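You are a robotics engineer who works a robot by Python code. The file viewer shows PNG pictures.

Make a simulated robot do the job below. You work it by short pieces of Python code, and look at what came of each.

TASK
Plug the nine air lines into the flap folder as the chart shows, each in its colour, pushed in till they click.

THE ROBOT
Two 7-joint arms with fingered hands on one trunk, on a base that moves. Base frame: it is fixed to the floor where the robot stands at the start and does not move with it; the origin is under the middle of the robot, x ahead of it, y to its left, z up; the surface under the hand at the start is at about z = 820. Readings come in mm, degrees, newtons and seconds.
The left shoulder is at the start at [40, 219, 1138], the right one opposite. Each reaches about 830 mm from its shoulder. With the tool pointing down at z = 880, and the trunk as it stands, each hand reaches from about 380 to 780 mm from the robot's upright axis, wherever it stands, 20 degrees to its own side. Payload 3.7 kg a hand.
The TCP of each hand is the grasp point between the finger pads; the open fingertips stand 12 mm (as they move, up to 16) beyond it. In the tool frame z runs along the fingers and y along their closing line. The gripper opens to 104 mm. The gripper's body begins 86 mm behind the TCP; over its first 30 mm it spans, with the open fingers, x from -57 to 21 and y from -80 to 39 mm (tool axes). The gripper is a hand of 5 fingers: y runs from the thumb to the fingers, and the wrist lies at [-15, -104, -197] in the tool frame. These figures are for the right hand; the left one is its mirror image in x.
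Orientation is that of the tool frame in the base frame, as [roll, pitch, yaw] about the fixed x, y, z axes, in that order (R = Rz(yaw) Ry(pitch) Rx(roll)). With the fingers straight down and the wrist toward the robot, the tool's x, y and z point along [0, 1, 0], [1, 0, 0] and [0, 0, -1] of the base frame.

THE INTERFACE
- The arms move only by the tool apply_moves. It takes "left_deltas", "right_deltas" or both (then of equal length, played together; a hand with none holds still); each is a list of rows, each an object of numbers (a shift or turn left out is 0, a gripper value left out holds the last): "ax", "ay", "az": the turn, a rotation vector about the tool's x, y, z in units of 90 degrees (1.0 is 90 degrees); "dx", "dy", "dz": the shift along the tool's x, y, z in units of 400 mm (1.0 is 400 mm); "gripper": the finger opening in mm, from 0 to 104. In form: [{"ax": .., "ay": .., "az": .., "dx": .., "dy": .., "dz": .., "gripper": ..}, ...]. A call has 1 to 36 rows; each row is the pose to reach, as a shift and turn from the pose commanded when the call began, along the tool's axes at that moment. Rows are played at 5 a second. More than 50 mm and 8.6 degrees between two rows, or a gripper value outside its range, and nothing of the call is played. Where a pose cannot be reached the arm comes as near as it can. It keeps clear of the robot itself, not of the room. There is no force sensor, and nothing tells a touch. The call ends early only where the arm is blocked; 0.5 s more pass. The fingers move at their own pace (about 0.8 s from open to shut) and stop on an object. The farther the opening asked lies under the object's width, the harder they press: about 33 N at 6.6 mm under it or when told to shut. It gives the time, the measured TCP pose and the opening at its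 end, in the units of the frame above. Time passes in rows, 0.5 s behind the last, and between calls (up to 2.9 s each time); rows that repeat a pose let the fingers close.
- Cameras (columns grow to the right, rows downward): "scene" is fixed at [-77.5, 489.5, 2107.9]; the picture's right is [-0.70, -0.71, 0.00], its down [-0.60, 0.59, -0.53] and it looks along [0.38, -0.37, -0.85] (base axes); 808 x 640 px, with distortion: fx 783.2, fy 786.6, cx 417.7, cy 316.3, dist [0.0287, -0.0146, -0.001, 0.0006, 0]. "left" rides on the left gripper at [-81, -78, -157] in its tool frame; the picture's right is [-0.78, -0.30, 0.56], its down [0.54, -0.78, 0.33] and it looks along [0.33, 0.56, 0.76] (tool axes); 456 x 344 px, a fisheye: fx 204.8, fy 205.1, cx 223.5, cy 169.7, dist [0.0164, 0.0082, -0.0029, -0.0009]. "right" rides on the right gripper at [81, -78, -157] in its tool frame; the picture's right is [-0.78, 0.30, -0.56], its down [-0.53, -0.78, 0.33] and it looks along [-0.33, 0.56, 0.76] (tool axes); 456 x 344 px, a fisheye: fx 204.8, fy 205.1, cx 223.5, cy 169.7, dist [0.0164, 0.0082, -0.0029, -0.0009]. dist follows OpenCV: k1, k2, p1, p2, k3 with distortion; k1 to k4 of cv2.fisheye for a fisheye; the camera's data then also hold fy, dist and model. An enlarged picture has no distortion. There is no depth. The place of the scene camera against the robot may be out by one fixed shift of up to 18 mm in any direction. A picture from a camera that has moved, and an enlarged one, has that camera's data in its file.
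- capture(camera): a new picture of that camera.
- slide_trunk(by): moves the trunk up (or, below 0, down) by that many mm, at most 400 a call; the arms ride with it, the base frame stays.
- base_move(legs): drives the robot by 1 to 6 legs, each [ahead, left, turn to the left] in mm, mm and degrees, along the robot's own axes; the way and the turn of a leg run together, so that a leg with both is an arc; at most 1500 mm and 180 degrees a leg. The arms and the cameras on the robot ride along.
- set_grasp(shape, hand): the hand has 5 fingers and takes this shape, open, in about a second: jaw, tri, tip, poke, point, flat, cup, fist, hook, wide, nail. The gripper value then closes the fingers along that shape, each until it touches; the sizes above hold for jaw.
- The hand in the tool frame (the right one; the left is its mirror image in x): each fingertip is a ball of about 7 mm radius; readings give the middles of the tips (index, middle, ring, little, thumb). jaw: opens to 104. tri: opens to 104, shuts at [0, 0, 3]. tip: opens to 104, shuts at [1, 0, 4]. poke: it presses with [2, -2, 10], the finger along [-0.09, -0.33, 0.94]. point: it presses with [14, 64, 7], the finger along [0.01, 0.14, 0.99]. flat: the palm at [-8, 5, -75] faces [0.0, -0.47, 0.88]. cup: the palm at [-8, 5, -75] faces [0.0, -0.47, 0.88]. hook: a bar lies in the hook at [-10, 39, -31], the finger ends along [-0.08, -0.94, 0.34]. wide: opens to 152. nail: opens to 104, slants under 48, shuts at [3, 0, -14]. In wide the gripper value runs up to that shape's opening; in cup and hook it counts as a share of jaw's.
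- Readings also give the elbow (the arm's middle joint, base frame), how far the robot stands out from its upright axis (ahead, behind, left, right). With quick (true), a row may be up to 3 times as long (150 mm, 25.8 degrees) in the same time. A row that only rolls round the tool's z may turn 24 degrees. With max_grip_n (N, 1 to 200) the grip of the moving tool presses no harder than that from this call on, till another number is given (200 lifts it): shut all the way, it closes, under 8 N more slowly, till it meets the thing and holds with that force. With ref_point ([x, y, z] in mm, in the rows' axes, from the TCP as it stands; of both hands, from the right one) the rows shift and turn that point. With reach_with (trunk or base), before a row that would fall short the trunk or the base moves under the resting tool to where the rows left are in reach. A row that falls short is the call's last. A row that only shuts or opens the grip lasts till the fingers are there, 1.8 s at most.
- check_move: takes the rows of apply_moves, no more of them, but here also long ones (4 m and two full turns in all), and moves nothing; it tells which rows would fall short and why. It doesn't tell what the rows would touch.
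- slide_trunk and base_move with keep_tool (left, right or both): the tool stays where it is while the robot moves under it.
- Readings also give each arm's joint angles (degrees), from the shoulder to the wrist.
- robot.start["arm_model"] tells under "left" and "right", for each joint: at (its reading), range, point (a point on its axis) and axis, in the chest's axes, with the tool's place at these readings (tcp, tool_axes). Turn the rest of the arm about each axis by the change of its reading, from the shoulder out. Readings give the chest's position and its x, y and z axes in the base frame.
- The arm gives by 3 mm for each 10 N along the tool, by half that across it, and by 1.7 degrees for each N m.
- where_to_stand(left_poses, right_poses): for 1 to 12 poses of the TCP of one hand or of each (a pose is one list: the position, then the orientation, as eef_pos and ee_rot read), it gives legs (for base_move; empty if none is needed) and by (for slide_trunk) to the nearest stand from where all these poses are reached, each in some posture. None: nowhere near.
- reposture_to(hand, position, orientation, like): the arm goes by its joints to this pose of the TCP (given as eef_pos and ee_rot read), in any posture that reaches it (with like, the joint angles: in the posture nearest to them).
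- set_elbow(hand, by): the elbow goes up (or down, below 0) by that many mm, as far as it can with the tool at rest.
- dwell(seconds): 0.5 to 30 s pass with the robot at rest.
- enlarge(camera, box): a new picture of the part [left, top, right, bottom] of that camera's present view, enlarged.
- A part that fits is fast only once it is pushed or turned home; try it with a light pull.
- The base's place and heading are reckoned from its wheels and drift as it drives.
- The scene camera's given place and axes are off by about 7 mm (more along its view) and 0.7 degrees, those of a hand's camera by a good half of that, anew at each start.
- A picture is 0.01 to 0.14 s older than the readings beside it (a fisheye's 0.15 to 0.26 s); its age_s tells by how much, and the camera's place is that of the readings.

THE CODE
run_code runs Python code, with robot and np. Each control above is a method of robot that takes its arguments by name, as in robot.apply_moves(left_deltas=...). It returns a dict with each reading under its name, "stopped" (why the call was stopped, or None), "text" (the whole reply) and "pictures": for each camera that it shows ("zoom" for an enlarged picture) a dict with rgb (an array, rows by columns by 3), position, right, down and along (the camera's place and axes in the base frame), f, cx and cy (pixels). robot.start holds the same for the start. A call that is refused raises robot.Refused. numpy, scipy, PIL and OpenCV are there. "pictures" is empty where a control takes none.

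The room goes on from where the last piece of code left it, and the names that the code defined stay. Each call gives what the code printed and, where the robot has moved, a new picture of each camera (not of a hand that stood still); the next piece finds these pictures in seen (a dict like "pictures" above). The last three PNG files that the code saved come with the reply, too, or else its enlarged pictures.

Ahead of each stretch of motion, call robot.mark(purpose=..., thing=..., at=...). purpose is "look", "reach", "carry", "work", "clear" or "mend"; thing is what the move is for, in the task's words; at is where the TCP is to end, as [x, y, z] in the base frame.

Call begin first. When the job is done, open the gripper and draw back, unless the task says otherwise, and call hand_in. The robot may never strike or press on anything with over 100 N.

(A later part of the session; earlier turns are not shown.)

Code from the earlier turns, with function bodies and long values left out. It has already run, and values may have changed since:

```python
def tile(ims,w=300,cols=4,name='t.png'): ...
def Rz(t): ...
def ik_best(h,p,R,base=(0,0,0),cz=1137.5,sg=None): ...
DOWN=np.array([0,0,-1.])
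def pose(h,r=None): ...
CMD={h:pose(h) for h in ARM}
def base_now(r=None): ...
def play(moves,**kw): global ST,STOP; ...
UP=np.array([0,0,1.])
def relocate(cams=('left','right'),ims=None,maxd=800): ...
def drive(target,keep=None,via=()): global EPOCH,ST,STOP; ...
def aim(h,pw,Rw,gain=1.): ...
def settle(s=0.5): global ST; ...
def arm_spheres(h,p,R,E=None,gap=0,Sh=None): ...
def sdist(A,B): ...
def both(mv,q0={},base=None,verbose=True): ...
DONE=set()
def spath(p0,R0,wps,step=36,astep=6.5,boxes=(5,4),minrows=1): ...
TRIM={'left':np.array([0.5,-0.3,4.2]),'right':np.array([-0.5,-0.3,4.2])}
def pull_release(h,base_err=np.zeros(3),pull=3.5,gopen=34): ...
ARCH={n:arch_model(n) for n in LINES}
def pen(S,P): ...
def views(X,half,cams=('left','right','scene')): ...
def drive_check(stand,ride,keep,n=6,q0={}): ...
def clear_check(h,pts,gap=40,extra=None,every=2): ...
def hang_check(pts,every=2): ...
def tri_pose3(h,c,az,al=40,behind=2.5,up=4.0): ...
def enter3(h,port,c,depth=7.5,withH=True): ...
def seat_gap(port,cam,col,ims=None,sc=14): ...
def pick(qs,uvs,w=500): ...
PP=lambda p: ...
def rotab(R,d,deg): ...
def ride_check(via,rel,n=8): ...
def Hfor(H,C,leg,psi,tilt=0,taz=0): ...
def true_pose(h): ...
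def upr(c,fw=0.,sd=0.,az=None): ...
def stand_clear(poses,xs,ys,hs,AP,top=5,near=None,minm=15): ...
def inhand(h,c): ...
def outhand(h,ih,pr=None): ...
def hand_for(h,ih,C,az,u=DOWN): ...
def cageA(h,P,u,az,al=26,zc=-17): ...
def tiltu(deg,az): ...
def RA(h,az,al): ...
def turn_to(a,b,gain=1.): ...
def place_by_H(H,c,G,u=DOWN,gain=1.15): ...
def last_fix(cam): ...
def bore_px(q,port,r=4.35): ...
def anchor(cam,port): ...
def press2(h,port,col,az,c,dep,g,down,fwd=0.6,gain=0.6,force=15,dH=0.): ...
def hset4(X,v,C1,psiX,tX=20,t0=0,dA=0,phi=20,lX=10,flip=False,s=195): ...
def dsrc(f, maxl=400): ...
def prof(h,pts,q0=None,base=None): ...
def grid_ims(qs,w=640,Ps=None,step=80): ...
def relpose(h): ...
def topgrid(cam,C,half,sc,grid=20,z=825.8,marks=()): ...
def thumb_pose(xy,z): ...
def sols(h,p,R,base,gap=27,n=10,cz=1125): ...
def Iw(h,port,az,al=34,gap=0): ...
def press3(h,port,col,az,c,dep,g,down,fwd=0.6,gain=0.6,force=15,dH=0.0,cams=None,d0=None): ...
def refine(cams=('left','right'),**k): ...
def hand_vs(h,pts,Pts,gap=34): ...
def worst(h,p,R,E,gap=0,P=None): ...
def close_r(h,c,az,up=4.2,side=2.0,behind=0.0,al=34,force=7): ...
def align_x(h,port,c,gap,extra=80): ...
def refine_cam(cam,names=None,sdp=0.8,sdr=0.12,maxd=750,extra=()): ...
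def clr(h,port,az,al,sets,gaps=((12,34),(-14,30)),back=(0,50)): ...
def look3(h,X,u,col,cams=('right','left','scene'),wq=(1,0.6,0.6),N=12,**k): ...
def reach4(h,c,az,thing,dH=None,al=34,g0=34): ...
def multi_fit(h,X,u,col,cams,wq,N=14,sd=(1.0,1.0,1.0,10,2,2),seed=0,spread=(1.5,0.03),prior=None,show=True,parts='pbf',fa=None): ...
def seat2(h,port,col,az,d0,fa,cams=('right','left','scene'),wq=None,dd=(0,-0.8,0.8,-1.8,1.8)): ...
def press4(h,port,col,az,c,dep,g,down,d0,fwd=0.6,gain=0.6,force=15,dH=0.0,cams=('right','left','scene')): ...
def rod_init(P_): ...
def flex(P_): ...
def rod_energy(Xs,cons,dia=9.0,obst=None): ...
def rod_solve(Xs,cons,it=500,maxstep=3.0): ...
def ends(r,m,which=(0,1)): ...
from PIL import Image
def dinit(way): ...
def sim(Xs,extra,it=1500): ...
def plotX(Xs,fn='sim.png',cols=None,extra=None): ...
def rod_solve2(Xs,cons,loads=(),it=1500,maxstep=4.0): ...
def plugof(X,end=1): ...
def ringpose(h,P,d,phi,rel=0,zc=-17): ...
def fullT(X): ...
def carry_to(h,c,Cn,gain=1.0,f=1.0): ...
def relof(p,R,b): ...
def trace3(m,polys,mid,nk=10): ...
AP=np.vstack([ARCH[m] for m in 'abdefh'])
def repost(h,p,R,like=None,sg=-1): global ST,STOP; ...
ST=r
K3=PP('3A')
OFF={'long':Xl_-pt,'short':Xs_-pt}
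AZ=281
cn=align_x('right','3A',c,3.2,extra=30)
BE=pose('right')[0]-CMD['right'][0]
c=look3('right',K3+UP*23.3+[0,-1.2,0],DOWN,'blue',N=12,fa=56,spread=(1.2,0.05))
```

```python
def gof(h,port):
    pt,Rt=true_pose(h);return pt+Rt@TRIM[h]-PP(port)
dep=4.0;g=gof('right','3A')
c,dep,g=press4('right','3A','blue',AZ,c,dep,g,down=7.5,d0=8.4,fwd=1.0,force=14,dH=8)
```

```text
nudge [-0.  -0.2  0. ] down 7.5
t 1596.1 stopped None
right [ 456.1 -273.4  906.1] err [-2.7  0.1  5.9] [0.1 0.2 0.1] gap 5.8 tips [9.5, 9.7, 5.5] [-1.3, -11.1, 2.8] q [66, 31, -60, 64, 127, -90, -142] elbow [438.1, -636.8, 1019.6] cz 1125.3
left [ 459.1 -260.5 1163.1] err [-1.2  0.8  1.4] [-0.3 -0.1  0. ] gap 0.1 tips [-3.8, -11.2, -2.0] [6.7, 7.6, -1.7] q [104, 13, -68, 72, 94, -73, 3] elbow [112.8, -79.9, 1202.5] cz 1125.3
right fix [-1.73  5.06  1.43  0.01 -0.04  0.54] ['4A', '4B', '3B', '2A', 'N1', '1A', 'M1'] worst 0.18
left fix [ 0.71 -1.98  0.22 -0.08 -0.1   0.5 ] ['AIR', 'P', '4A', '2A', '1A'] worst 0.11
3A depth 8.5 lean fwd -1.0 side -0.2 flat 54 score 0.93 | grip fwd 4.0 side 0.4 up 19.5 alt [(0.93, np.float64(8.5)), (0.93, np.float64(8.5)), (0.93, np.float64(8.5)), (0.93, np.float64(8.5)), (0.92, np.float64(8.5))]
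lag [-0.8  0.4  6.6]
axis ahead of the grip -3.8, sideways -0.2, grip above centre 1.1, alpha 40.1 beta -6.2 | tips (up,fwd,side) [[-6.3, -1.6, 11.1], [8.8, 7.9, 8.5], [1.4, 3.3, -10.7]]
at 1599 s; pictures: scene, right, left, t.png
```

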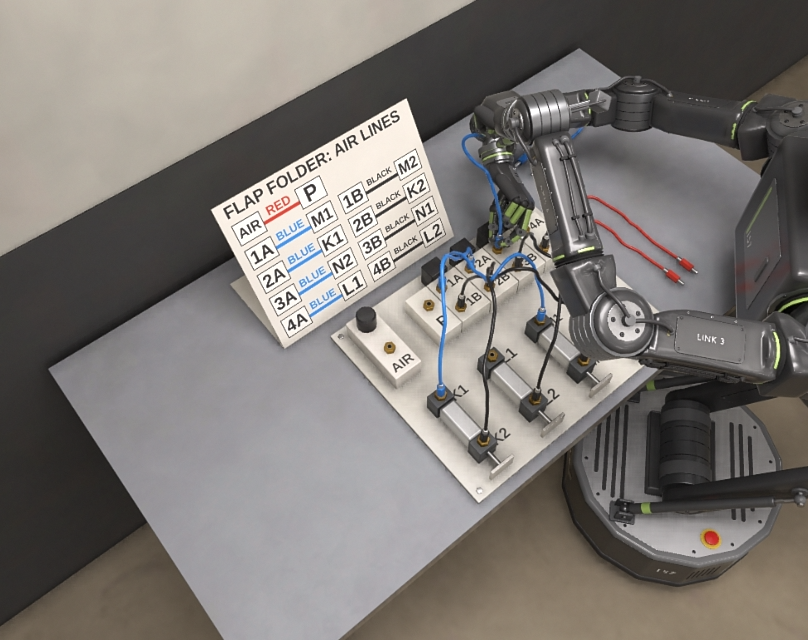

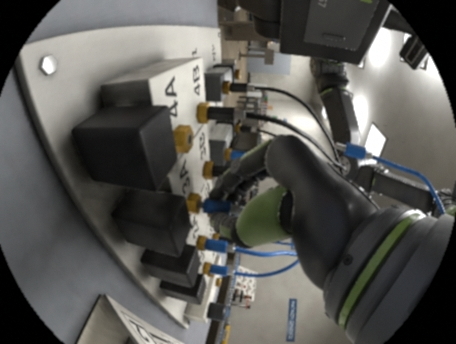

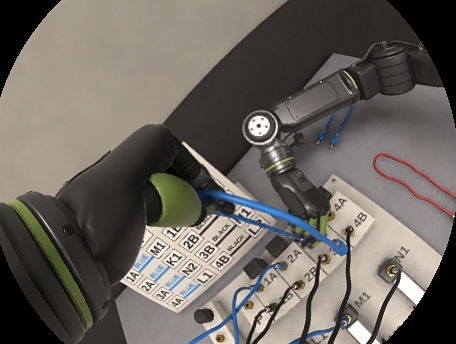

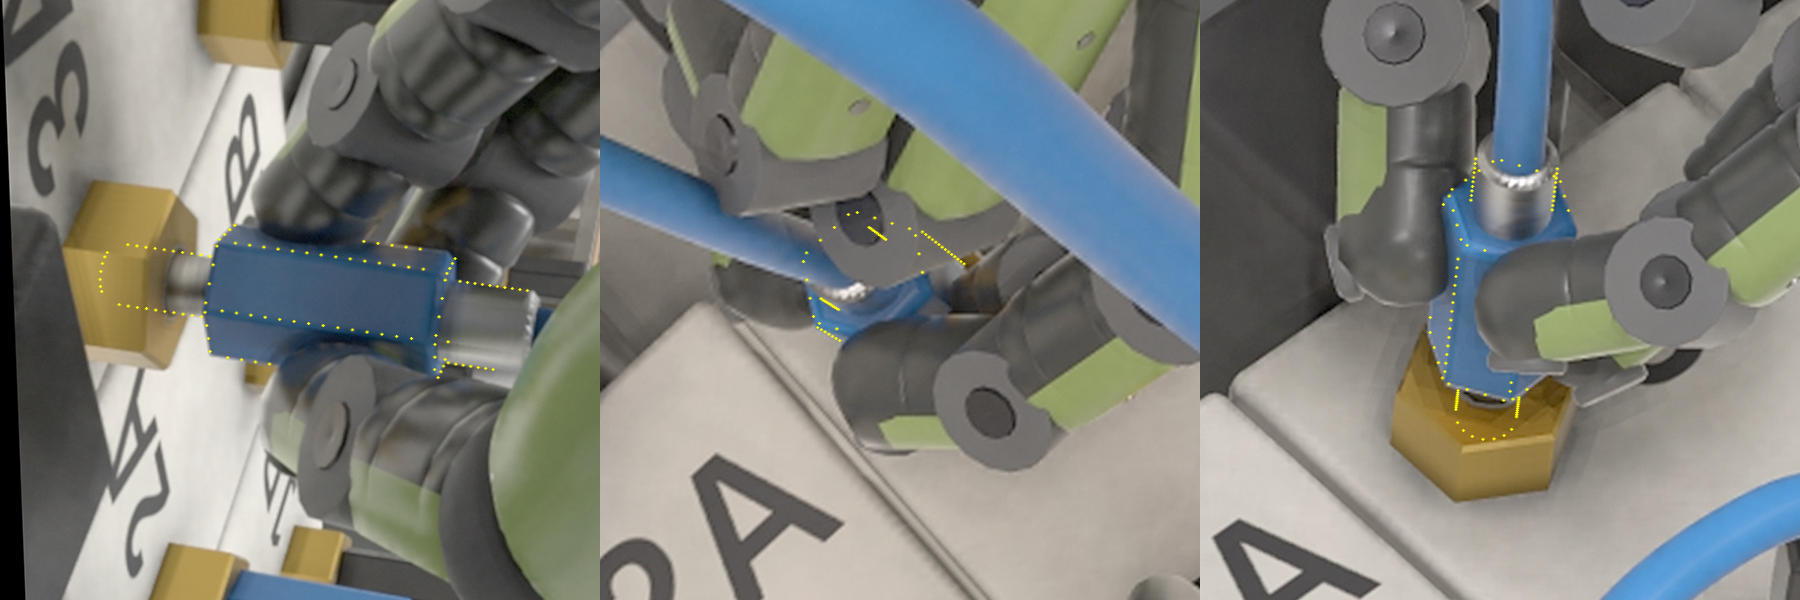

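```python
c,dep,g=press4('right','3A','blue',AZ,c,dep,g,down=9,d0=14.0,fwd=1.1,force=23,dH=5)
```

```text
nudge [ 0.1 -0.2  0. ] down 9
t 1600.2 stopped None
right [ 458.3 -273.5  899.1] err [-0.4 -0.9  7.9] [0.2 0.6 0.3] gap 4.3 tips [11.9, 10.0, 5.6] [-3.0, -9.8, 2.0] q [65, 31, -60, 63, 126, -90, -143] elbow [435.3, -634.8, 1014.4] cz 1125.2
left [ 459.6 -259.7 1156.5] err [-0.7  1.6 -0.2] [-0.3 -0.1  0.1] gap 0.1 tips [-3.3, -11.7, -2.0] [7.1, 8.6, -1.9] q [103, 13, -68, 72, 94, -73, 3] elbow [113.5, -76.1, 1203.1] cz 1125.2
right fix [-0.83  4.21  1.12 -0.05 -0.13  0.49] ['4A', '4B', '3B', '2A', 'N1', '1A', 'M1'] worst 0.26
left fix [ 0.87 -0.17 -0.19 -0.04 -0.02  0.53] ['AIR', 'P', 'M1', '2B', '4A', '2A', '1A'] worst 0.12
3A depth 14.0 lean fwd -0.6 side -2.1 flat 58 score 0.88 | grip fwd 4.4 side 0.4 up 12.8 alt [(0.88, np.float64(14.0)), (0.88, np.float64(14.0)), (0.88, np.float64(14.0)), (0.88, np.float64(14.0)), (0.88, np.float64(14.0))]
lag [ 1.4 -0.7  8.6]
axis ahead of the grip -4.4, sideways 0.4, grip above centre -0.1, alpha 40.3 beta -8.3 | tips (up,fwd,side) [[-8.9, -2.5, 11.3], [9.9, 9.9, 7.2], [1.8, 4.4, -10.3]]
at 1602 s; pictures: scene, right, left, t.png
```

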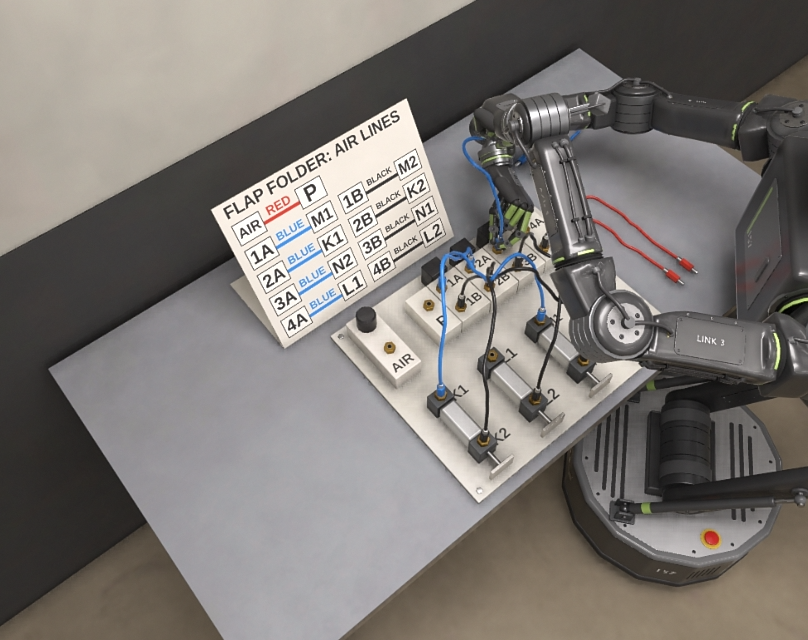

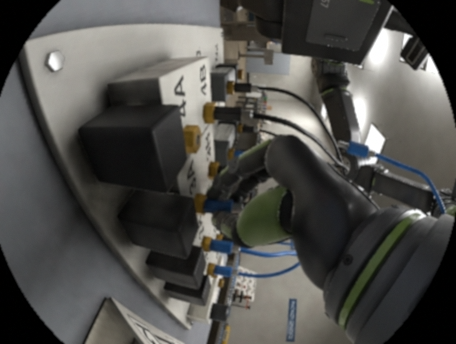

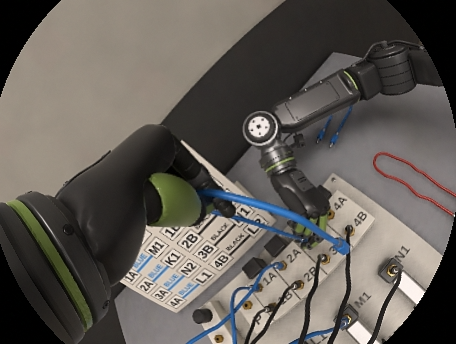

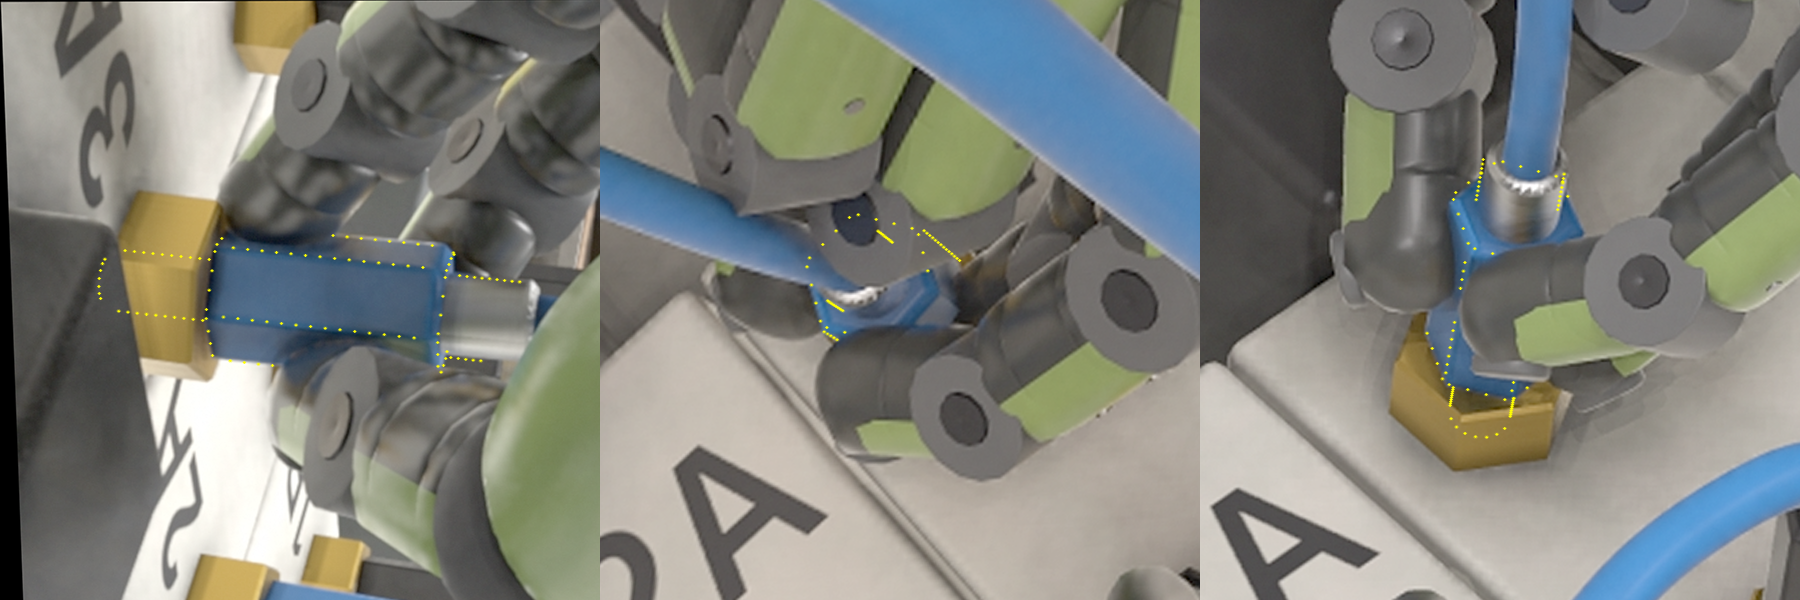

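```python
c,dep,g=press4('right','3A','blue',AZ,c,dep,g,down=2.3,d0=14.5,fwd=0.2,gain=0.9,force=23,dH=0)
```

```text
nudge [ 0.7 -0.1  0. ] down 2.3
t 1602.7 stopped None
right [ 458.4 -273.6  898.8] err [-0.9 -1.1  9.9] [0.4 0.6 0.2] gap 4.3 tips [11.9, 10.0, 5.6] [-2.8, -8.6, 2.2] q [65, 30, -60, 63, 126, -90, -144] elbow [435.2, -633.2, 1016.0] cz 1125.0
right fix [-2.49  4.33  1.79 -0.02 -0.04  0.46] ['4A', '4B', '3B', '2A', 'N1', '1A', 'M1'] worst 0.29
left fix [ 0.87 -0.05  0.03 -0.06 -0.02  0.53] ['AIR', 'P', '2B', '4A', '2A', '1A'] worst 0.12
3A depth 14.0 lean fwd -0.7 side -2.2 flat 58 score 0.89 | grip fwd 4.3 side 0.1 up 12.6 alt [(0.89, np.float64(14.0)), (0.89, np.float64(14.0)), (0.89, np.float64(14.0)), (0.89, np.float64(14.0)), (0.89, np.float64(14.0))]
lag [ 0.9 -0.8 10.6]
axis ahead of the grip -4.3, sideways 0.8, grip above centre -0.4, alpha 40.0 beta -8.4 | tips (up,fwd,side) [[-9.2, -2.6, 10.9], [9.7, 9.7, 6.8], [1.4, 4.2, -9.5]]
at 1603 s; pictures: scene, t.png
```

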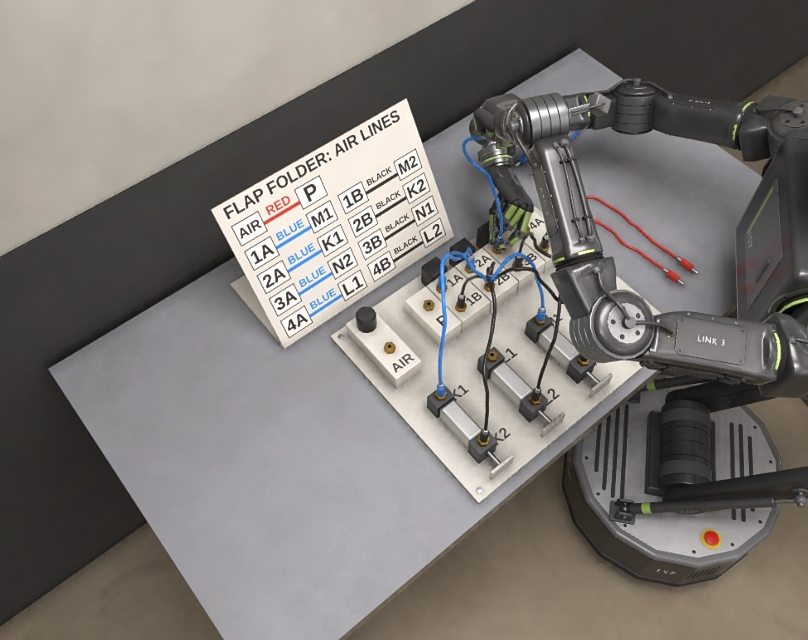

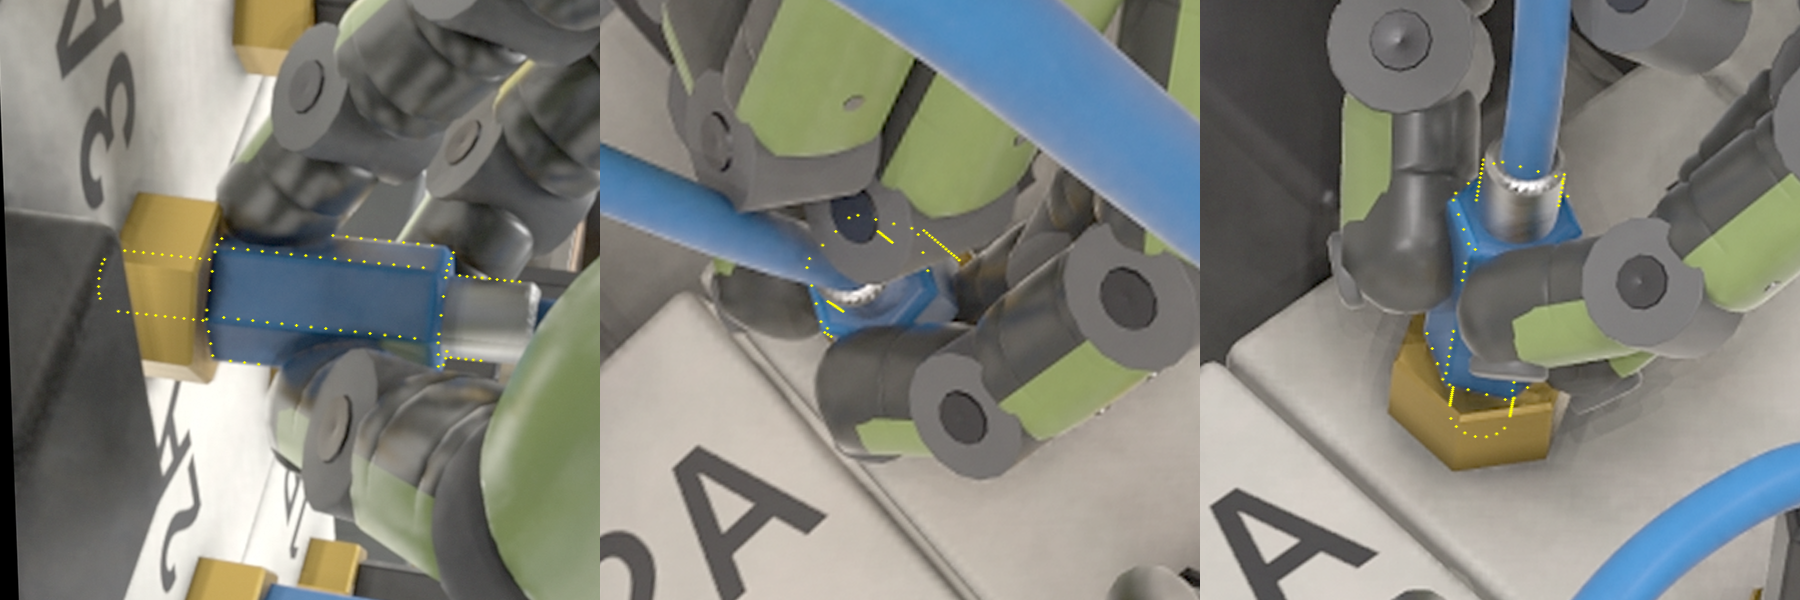

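```python
pull_release('right',BE,gopen=30)
settle(0.5)
c,dep,g=seat2('right','3A','blue',AZ,14.0,58)
ims=[]
for p_,col in (('3A','blue'),('2A','blue'),('4B','black'),('1A','blue')): seat_gap(p_,'right',col,ims)
tile(ims,400,4,'s.png')
```

```text
t 1605.0 stopped None
right [ 460.2 -274.3  902.5] err [-0.1 -1.   1. ] [0.1 0.1 0. ] gap 31.6 tips [8.2, 23.0, 2.8] [0.4, -24.0, 3.6] q [66, 31, -61, 64, 127, -90, -143] elbow [436.0, -636.8, 1024.8] cz 1125.1
right fix [-2.46  5.02  0.83  0.05 -0.14  0.5 ] ['4A', '4B', '3B', 'N1', '1A', 'M1', 'N2'] worst 0.13
left fix [ 0.46 -1.44  0.78 -0.13  0.01  0.48] ['AIR', 'P', '2B', '4A', '2A', '1A'] worst 0.08
3A depth 14.0 lean fwd 0.2 side -0.2 flat 54 score 0.96 | grip fwd 3.6 side -2.8 up 16.6 alt [(0.96, np.float64(14.0)), (0.96, np.float64(14.0)), (0.96, np.float64(14.0)), (0.96, np.float64(14.0)), (0.96, np.float64(14.0))]
lag [ 1.6 -0.7  1.5]
axis ahead of the grip -3.9, sideways 2.8, grip above centre 3.5, alpha 41.3 beta -6.0 | tips (up,fwd,side) [[0.4, -2.9, 21.0], [11.9, 9.6, 18.5], [1.9, 2.5, -25.6]]
3A right gap -1.86 edge 3.7
2A right gap -2.73 edge 1.2
4B right gap 7.84 edge 12.6
1A right gap -1.62 edge 3.6
at 1606 s; pictures: scene, right, t.png, s.png
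```

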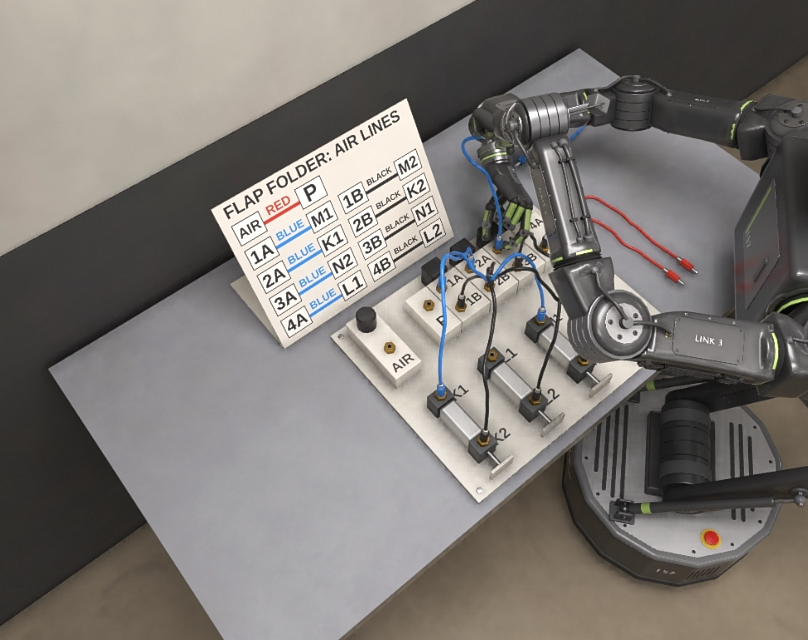

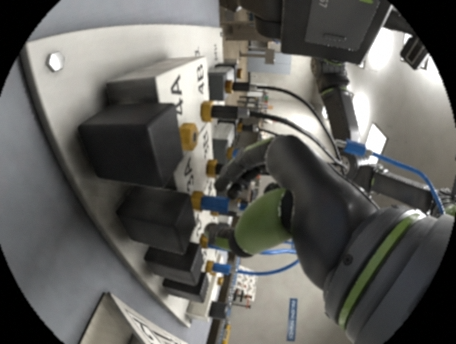

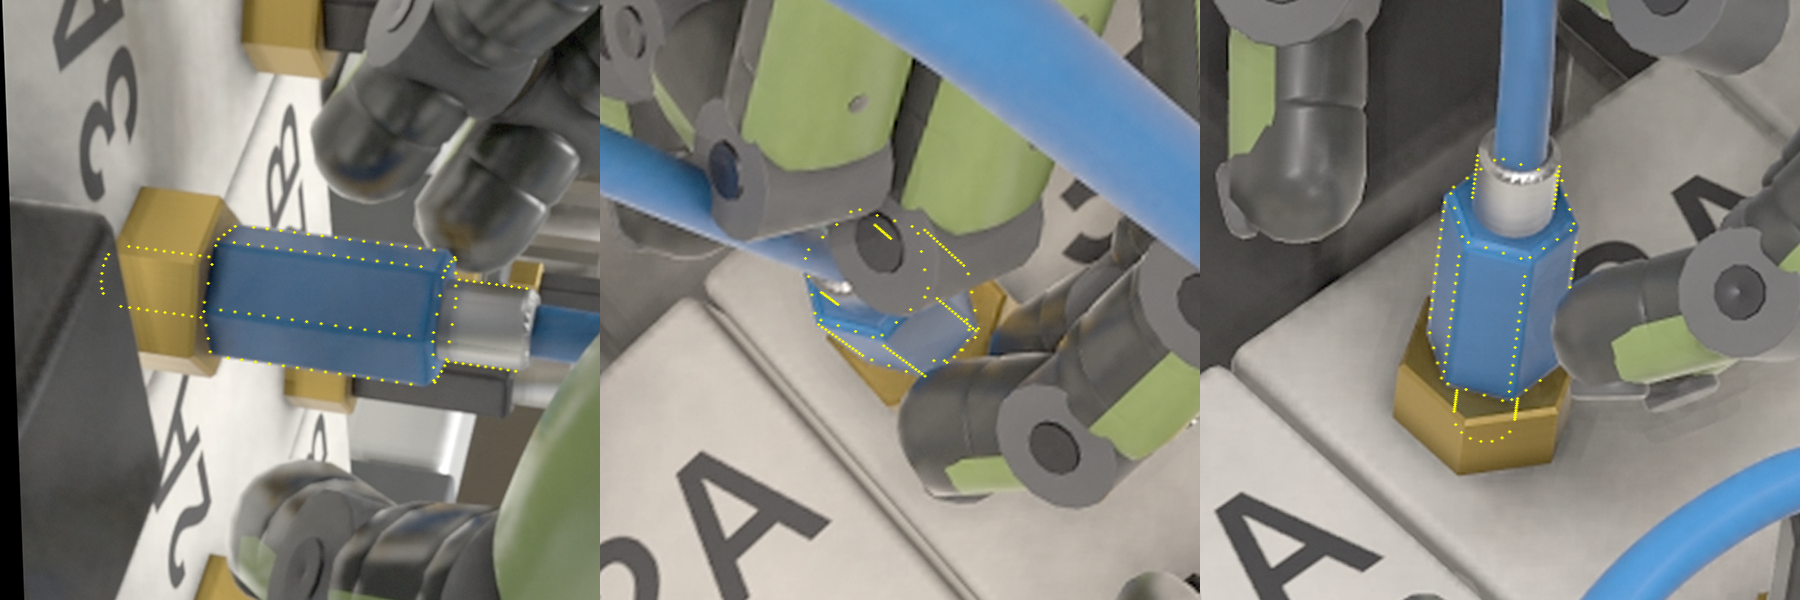

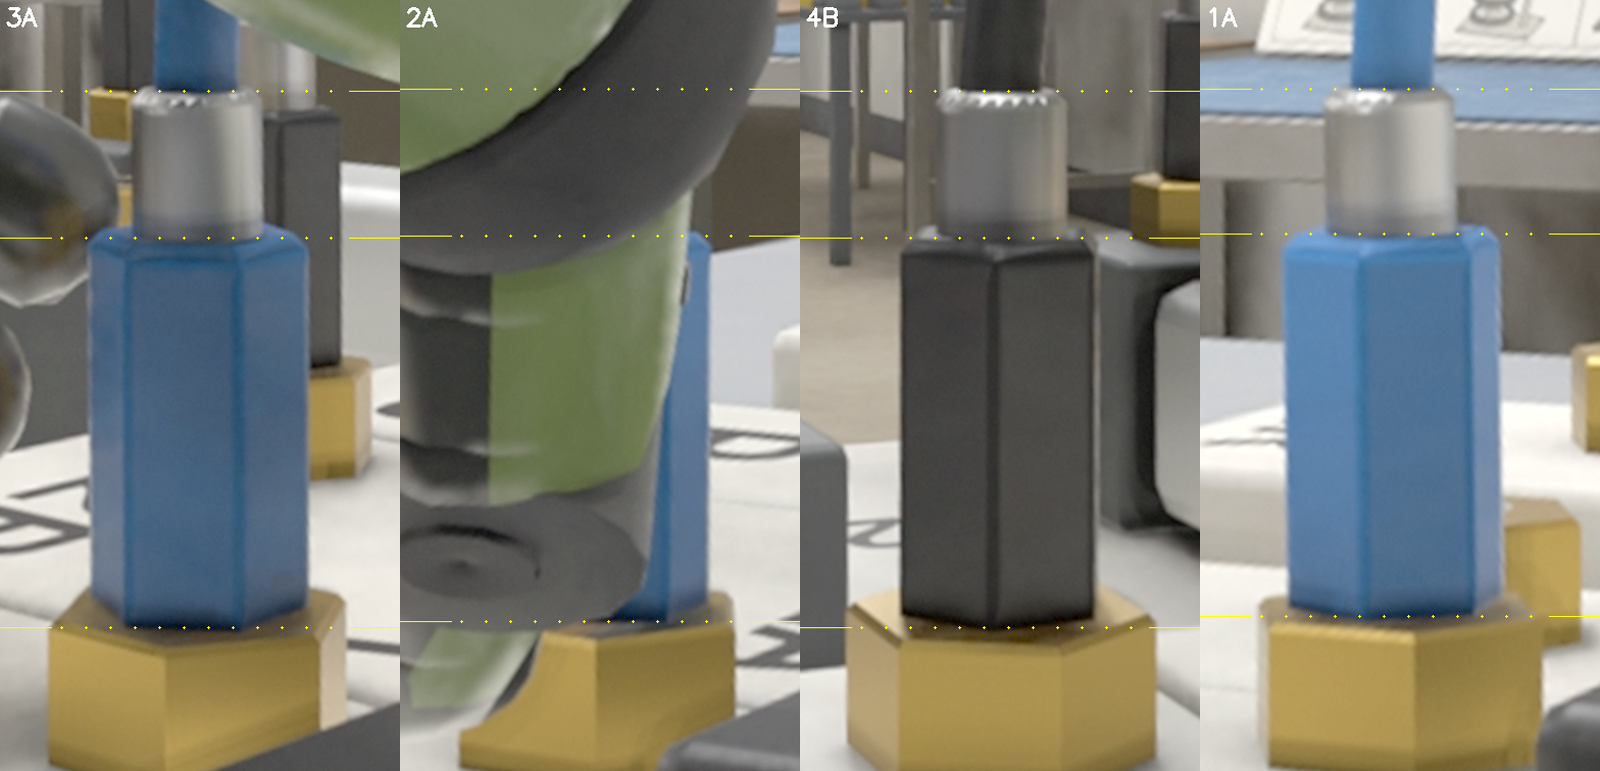

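```python
DONE.add('3A');ARCH['g']=np.array([[0,0,0.]])
KN=PP('N2');pt,Rt=true_pose('left')
QS=views(pt+OFF['short'],60)
Image.fromarray(grid_ims(QS)).save('t.png')
Hf=Hfor('left',KN+UP*(27+28),'short',-58);Hf2=(Hf[0]+[-45,10,0],Hf[1]);Hm=(Hf[0]+[50,-15,75],Hf[1])
print(Hf[0],[round(-pen(arm_spheres('left',*x,None,0),AP).max()) for x in (Hm,Hf,Hf2)],ik_best('left',*Hm,base_now()[0],sg=-1)[0])
for az in (225,245,265):
    print(az)
    poses=[Iw('right','N2',az,28,12),Iw('right','N2',az,28,-14),('left',)+Hf,('left',)+Hf2,('left',)+Hm]
    stand_clear(poses,range(-320,-139,45),range(-560,-279,55),(0,12,25),AP,top=3,near=(0,-500))
    print('hands',round(sdist(arm_spheres('right',*poses[0][1:],None,30),arm_spheres('left',*Hf2,None,0))[0]))
```

```text
[ 290.9848981  -333.46478488 1043.89356084] [103, 34, 54] 44.97173980670303
225
   ((-275, -450, 0), [44, 45, 56, 48, 47], [144, 142, 67, 78, 123])
   ((-230, -505, 0), [40, 41, 49, 38, 47], [144, 142, 67, 78, 120])
   ((-275, -505, 0), [39, 39, 52, 50, 45], [144, 142, 67, 78, 123])
hands 80
245
   ((-185, -560, 12), [41, 43, 51, 42, 43], [135, 130, 67, 78, 123])
   ((-230, -505, 12), [43, 43, 53, 50, 45], [135, 130, 67, 78, 123])
   ((-230, -560, 12), [45, 45, 49, 50, 42], [135, 130, 67, 78, 123])
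hands 73
265
   ((-140, -560, 25), [36, 38, 50, 44, 44], [105, 100, 67, 78, 123])
   ((-185, -560, 25), [40, 35, 48, 49, 35], [105, 100, 67, 78, 123])
   ((-140, -560, 12), [40, 35, 41, 32, 45], [105, 100, 67, 78, 118])
hands 56
at 1606 s; pictures: t.png
```

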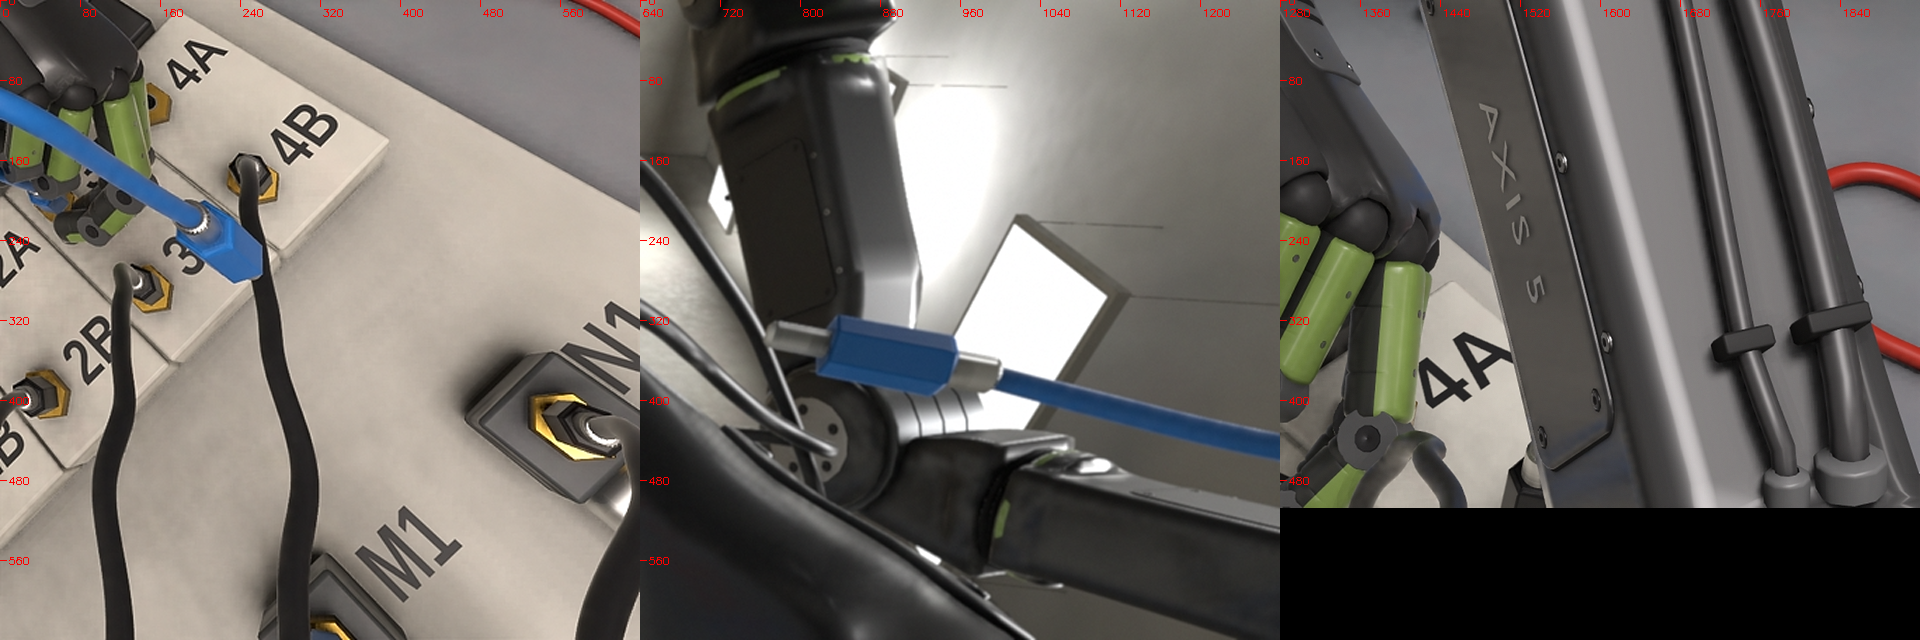

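```python
Xs_=pick(QS,[(226,242),(888,355),None],w=640);OFF={'short':Xs_-pt};RH0=Rt.copy();PSI0=np.degrees(np.arctan2(Rt[1,1],Rt[0,1]));print(OFF,PSI0)
STAND=(-230,-505,12)
Hf=Hfor('left',KN+UP*(27+28),'short',-58);Hm=(Hf[0]+[50,-22,78],Hf[1])
pc,Rc=CMD['right']
ptsR=spath(pc,Rc,[(pc-Rc[:,2]*65+[3,0,4],Rc),(pc+[30,-165,110],rotab(Rc,UP,-10))],step=18,astep=4)
w1=aim('left',np.array([440,-325,1172.]),Rz(np.radians(-5))@RH0)
ptsL=[CMD['left']]*6+spath(*CMD['left'],[w1,aim('left',*Hm)],step=13,astep=3,boxes=(5,5))
q=both({'left':ptsL,'right':ptsR});clear_check('right',ptsR,32);clear_check('left',ptsL,0);hang_check(ptsL)
drive_check(STAND,{'right':ptsR[-1]},{'left':ptsL[-1]})
```

```text
picked [ 387.2 -295.8 1051.4] [0.6 0.6]
{'short': array([ -91.59360661,  -38.26707179, -107.33930075])} -25.58221370692026
left 31 rows; min margin 33 end 43 jump 2 q [100, 21, -68, 101, 112, -69, -7] elbow [  86.  -41. 1185.]
right 19 rows; min margin 21 end 21 jump 3 q [72, 63, -61, 85, 143, -91, -135] elbow [ 418. -793. 1086.]
  arms gap 119 at row 19 spheres [0, 17] end 139
right (tube, chart/knob, lowest): [(-19, 79, 890), (-19, 84, 895), (-27, 96, 910), (-37, 110, 930), (-57, 124, 950), (-79, 141, 968), (-101, 162, 983), (-121, 181, 993), (-132, 192, 998), (-135, 195, 999)]
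left (tube, chart/knob, lowest): [(-105, 245, 1143), (-105, 245, 1143), (-105, 245, 1143), (-105, 245, 1143), (-105, 246, 1143), (-107, 251, 1144), (-109, 261, 1146), (-111, 274, 1147), (-115, 290, 1148), (-116, 304, 1147), (-115, 316, 1143), (-114, 325, 1136), (-113, 333, 1125), (-110, 339, 1116), (-108, 342, 1111), (-108, 342, 1110)]
short to tubes [26, 26, 26, 26, 27, 33, 45, 62, 77, 69, 58, 50, 50, 53, 56, 57] tip z [1022, 1022, 1022, 1022, 1024, 1027, 1032, 1035, 1035, 1032, 1025, 1014, 1003, 994, 989, 988]
[ -17. -493.   34.] right [ 490. -438. 1012.] m 23 arch -125 st 205 left [ 320. -358. 1122.] m 41 arch -92 st 359 arms 137
[ -60. -495.   29.] right [ 450. -479. 1012.] m 23 arch -149 st 258 left [ 320. -358. 1122.] m 47 arch -92 st 359 arms 126
[-102. -498.   25.] right [ 407. -521. 1012.] m 23 arch -186 st 313 left [ 320. -358. 1122.] m 47 arch -92 st 359 arms 136
[-145. -500.   21.] right [ 362. -562. 1012.] m 23 arch -231 st 370 left [ 320. -358. 1122.] m 47 arch -92 st 359 arms 165
[-187. -503.   16.] right [ 313. -603. 1012.] m 23 arch -273 st 427 left [ 320. -358. 1122.] m 47 arch -92 st 359 arms 207
[-230. -505.   12.] right [ 261. -643. 1012.] m 23 arch -315 st 487 left [ 320. -358. 1122.] m 47 arch -92 st 359 arms 258
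at 1606 s; pictures: none, as the robot has not moved
```

```python
robot.mark(purpose='carry',thing='blue line 3A-N2, free plug to N2',at=ptsL[-1][0].tolist())
play({'left':(ptsL,None),'right':(ptsR,34)})
drive(STAND,keep='left')
ALLOW={}
ims=[];relocate(ims=ims);refine(('left','right'))
pt,Rt=true_pose('left');print(pt,true_pose('right')[0],ST['left_joint angles'],ST['right_joint angles'])
QS=views(pt+[-70,10,-70],100)
Image.fromarray(grid_ims(QS)).save('t.png')
```

```text
t 1612.0 stopped None
left [ 320.  -357.5 1122.7] err [0.2 0.1 0.3] [-0.1 -0.2  0.2] gap 0.1 tips [-3.3, -11.7, -2.0] [7.1, 8.6, -1.9] q [95, 20, -61, 101, 107, -74, -5] elbow [94.8, -48.0, 1161.5] cz 1124.3
right [ 489.7 -437.9 1012.4] err [-0.6  0.4  0.9] [0.  0.  0.2] gap 34.4 tips [7.1, 23.9, 4.6] [0.1, -24.8, 2.9] q [66, 61, -52, 85, 139, -93, -132] elbow [416.6, -791.7, 1070.7] cz 1124.3
legs [[-221.6, 78.3, -21.8]] now [-250.9 -505.5   11.7] stopped None t 1617.6 [('left', [324.0, -358.0, 1122.0]), ('right', [244.0, -645.0, 1012.0])]
drift [19.33 -3.17  0.37] n [('left', 7), ('right', 2)] rms 1.11
drift [19.51 -3.51  0.4 ] n [('left', 7), ('right', 1)] rms 0.7
left fix [ 0.49 -0.42  0.16  0.04  0.06  0.03] ['4A', 'N1', 'M2', '4B', '3B', '3A', '2A'] worst 0.13
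right fix [-0.58  4.6   0.32  0.04 -0.02  0.03] ['4B', 'N2'] worst 0.03
[ 341.56308537 -357.78201553 1124.34638028] [ 263.19499552 -644.97632821 1013.16302655] [96.7, 18.0, -62.4, 56.4, 102.4, -80.1, -29.3] [66.2, 61.1, -52.1, 85.4, 139.1, -92.7, -131.9]
at 1618 s; pictures: scene, right, left, t.png
```

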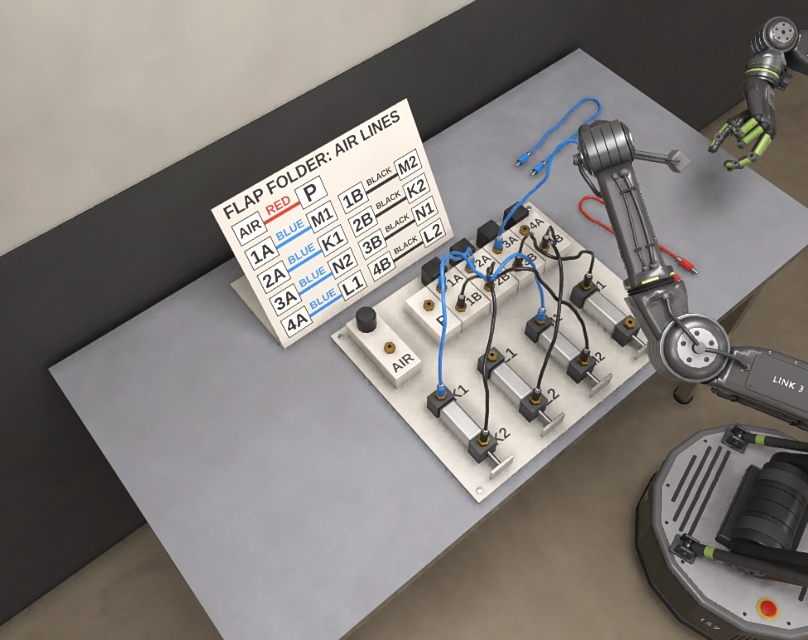

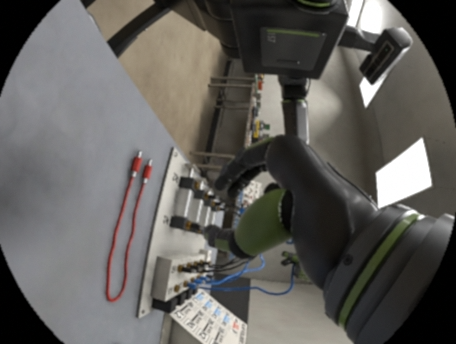

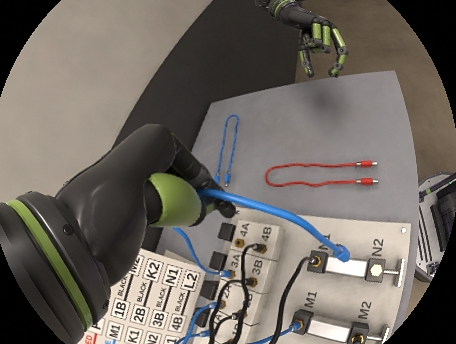

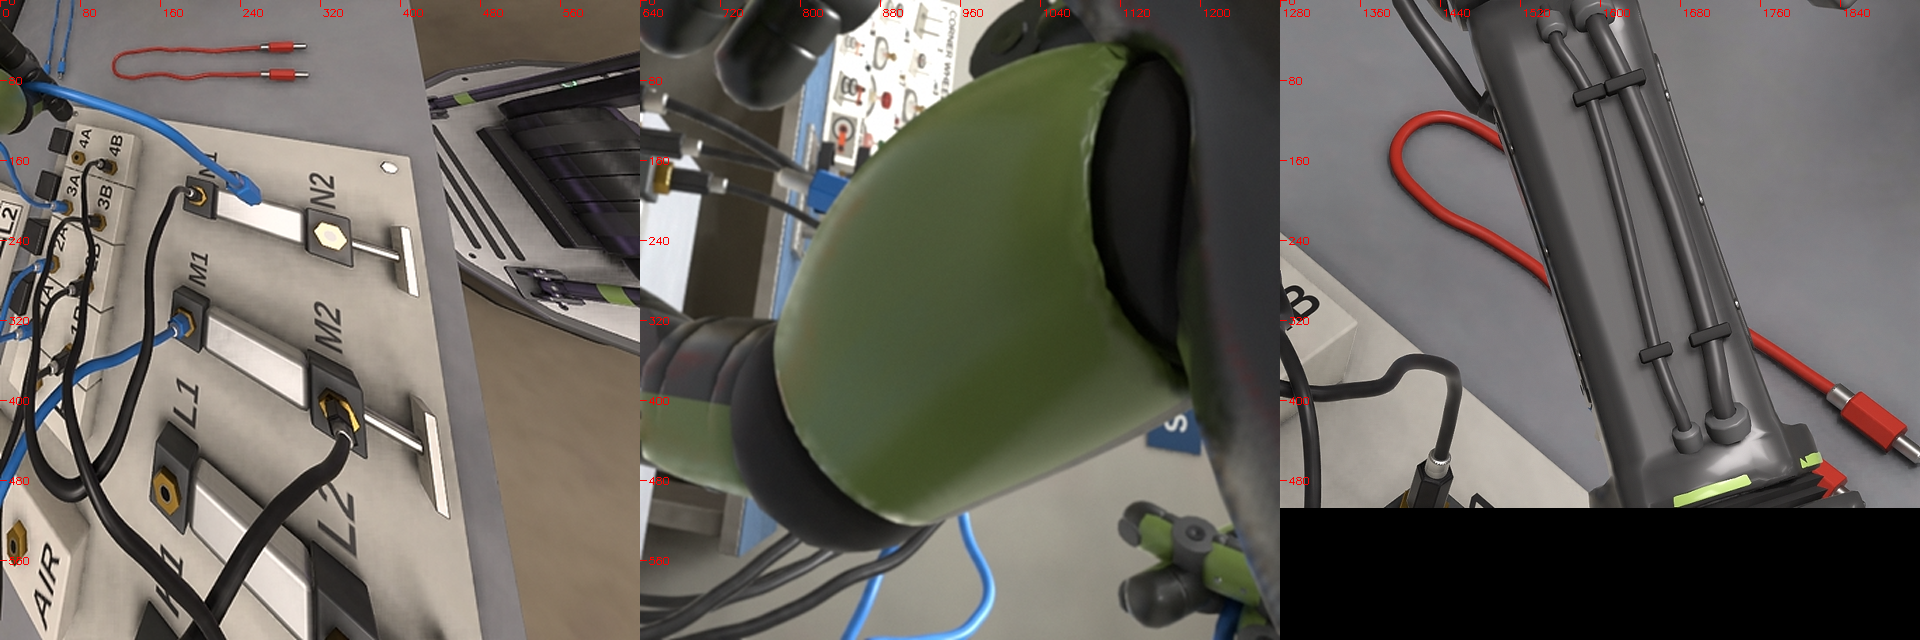

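```python
PORT='N2';AZ=238;AL=30
Cg=KN+UP*(27+26)+[-3,0,0]
Hf=Hfor('left',Cg,'short',-58);tL=aim('left',*Hf)
ptsL=spath(*CMD['left'],[tL],step=9,astep=3,boxes=(5,5))
uT=np.array([-0.28,0.05,-0.96]);uT/=np.linalg.norm(uT)
pI,RI=tri_pose3('right',(Cg,uT),AZ,AL,0,3.9)
tR=aim('right',pI-RI[:,2]*58,RI)
ptsR=spath(*CMD['right'],[tR],step=20,astep=4.5)
q=both({'left':ptsL,'right':ptsR});clear_check('right',ptsR,36);clear_check('left',ptsL,0);hang_check(ptsL)
robot.mark(purpose='carry',thing='blue plug to N2',at=tL[0].tolist())
play({'left':(ptsL,None),'right':(ptsR,36)});settle(1.0)
refine(('left','right'))
QS=views(Cg,60)
Image.fromarray(grid_ims(QS)).save('t.png')
```

```text
left 20 rows; min margin 34 end 42 jump 2 q [84, 32, -61, 82, 99, -73, -22] elbow [ -15.  -73. 1106.]
right 22 rows; min margin 22 end 24 jump 5 q [54, 34, -55, 110, 107, -49, -95] elbow [  89. -822.  977.]
  arms gap 107 at row 21 spheres [8, 17] end 107
right (tube, chart/knob, lowest): [(-313, 485, 999), (-299, 477, 997), (-272, 463, 993), (-239, 446, 979), (-207, 433, 963), (-179, 422, 949), (-149, 415, 934), (-124, 412, 921), (-110, 411, 924), (-105, 412, 919), (-104, 412, 917)]
left (tube, chart/knob, lowest): [(-110, 340, 1108), (-105, 340, 1104), (-95, 339, 1096), (-81, 339, 1084), (-67, 339, 1070), (-54, 340, 1057), (-43, 341, 1045), (-36, 342, 1036), (-33, 342, 1031), (-33, 342, 1030)]
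short to tubes [56, 57, 60, 67, 75, 84, 92, 99, 102, 102] tip z [987, 983, 974, 961, 948, 935, 922, 913, 909, 908]
t 1623.2 stopped None
left [ 266.8 -331.8 1043.5] err [-1.4 -0.5  1.1] [-0.   0.4 -0.1] gap 0.1 tips [-3.6, -12.1, -1.8] [7.1, 8.6, -1.9] q [84, 33, -62, 83, 100, -73, -22] elbow [-15.1, -72.8, 1106.3] cz 1127.8
right [ 153.  -363.2  974. ] err [ 0.9 -1.1 -0.8] [-0.2 -0.1  0.2] gap 36.2 tips [7.7, 24.7, 3.9] [0.1, -25.9, 3.8] q [63, 38, -67, 110, 114, -40, -99] elbow [102.9, -841.3, 1014.6] cz 1127.8
left fix [ 0.25 -0.18  1.    0.06  0.02  0.02] ['P', 'M2', 'N1', 'M1', '4B', '3B', '2B'] worst 0.21
right fix [-0.03  5.7   1.14  0.06 -0.06 -0.13] ['N2', 'M1', '3B'] worst 0.29
at 1624 s; pictures: scene, right, left, t.png
```

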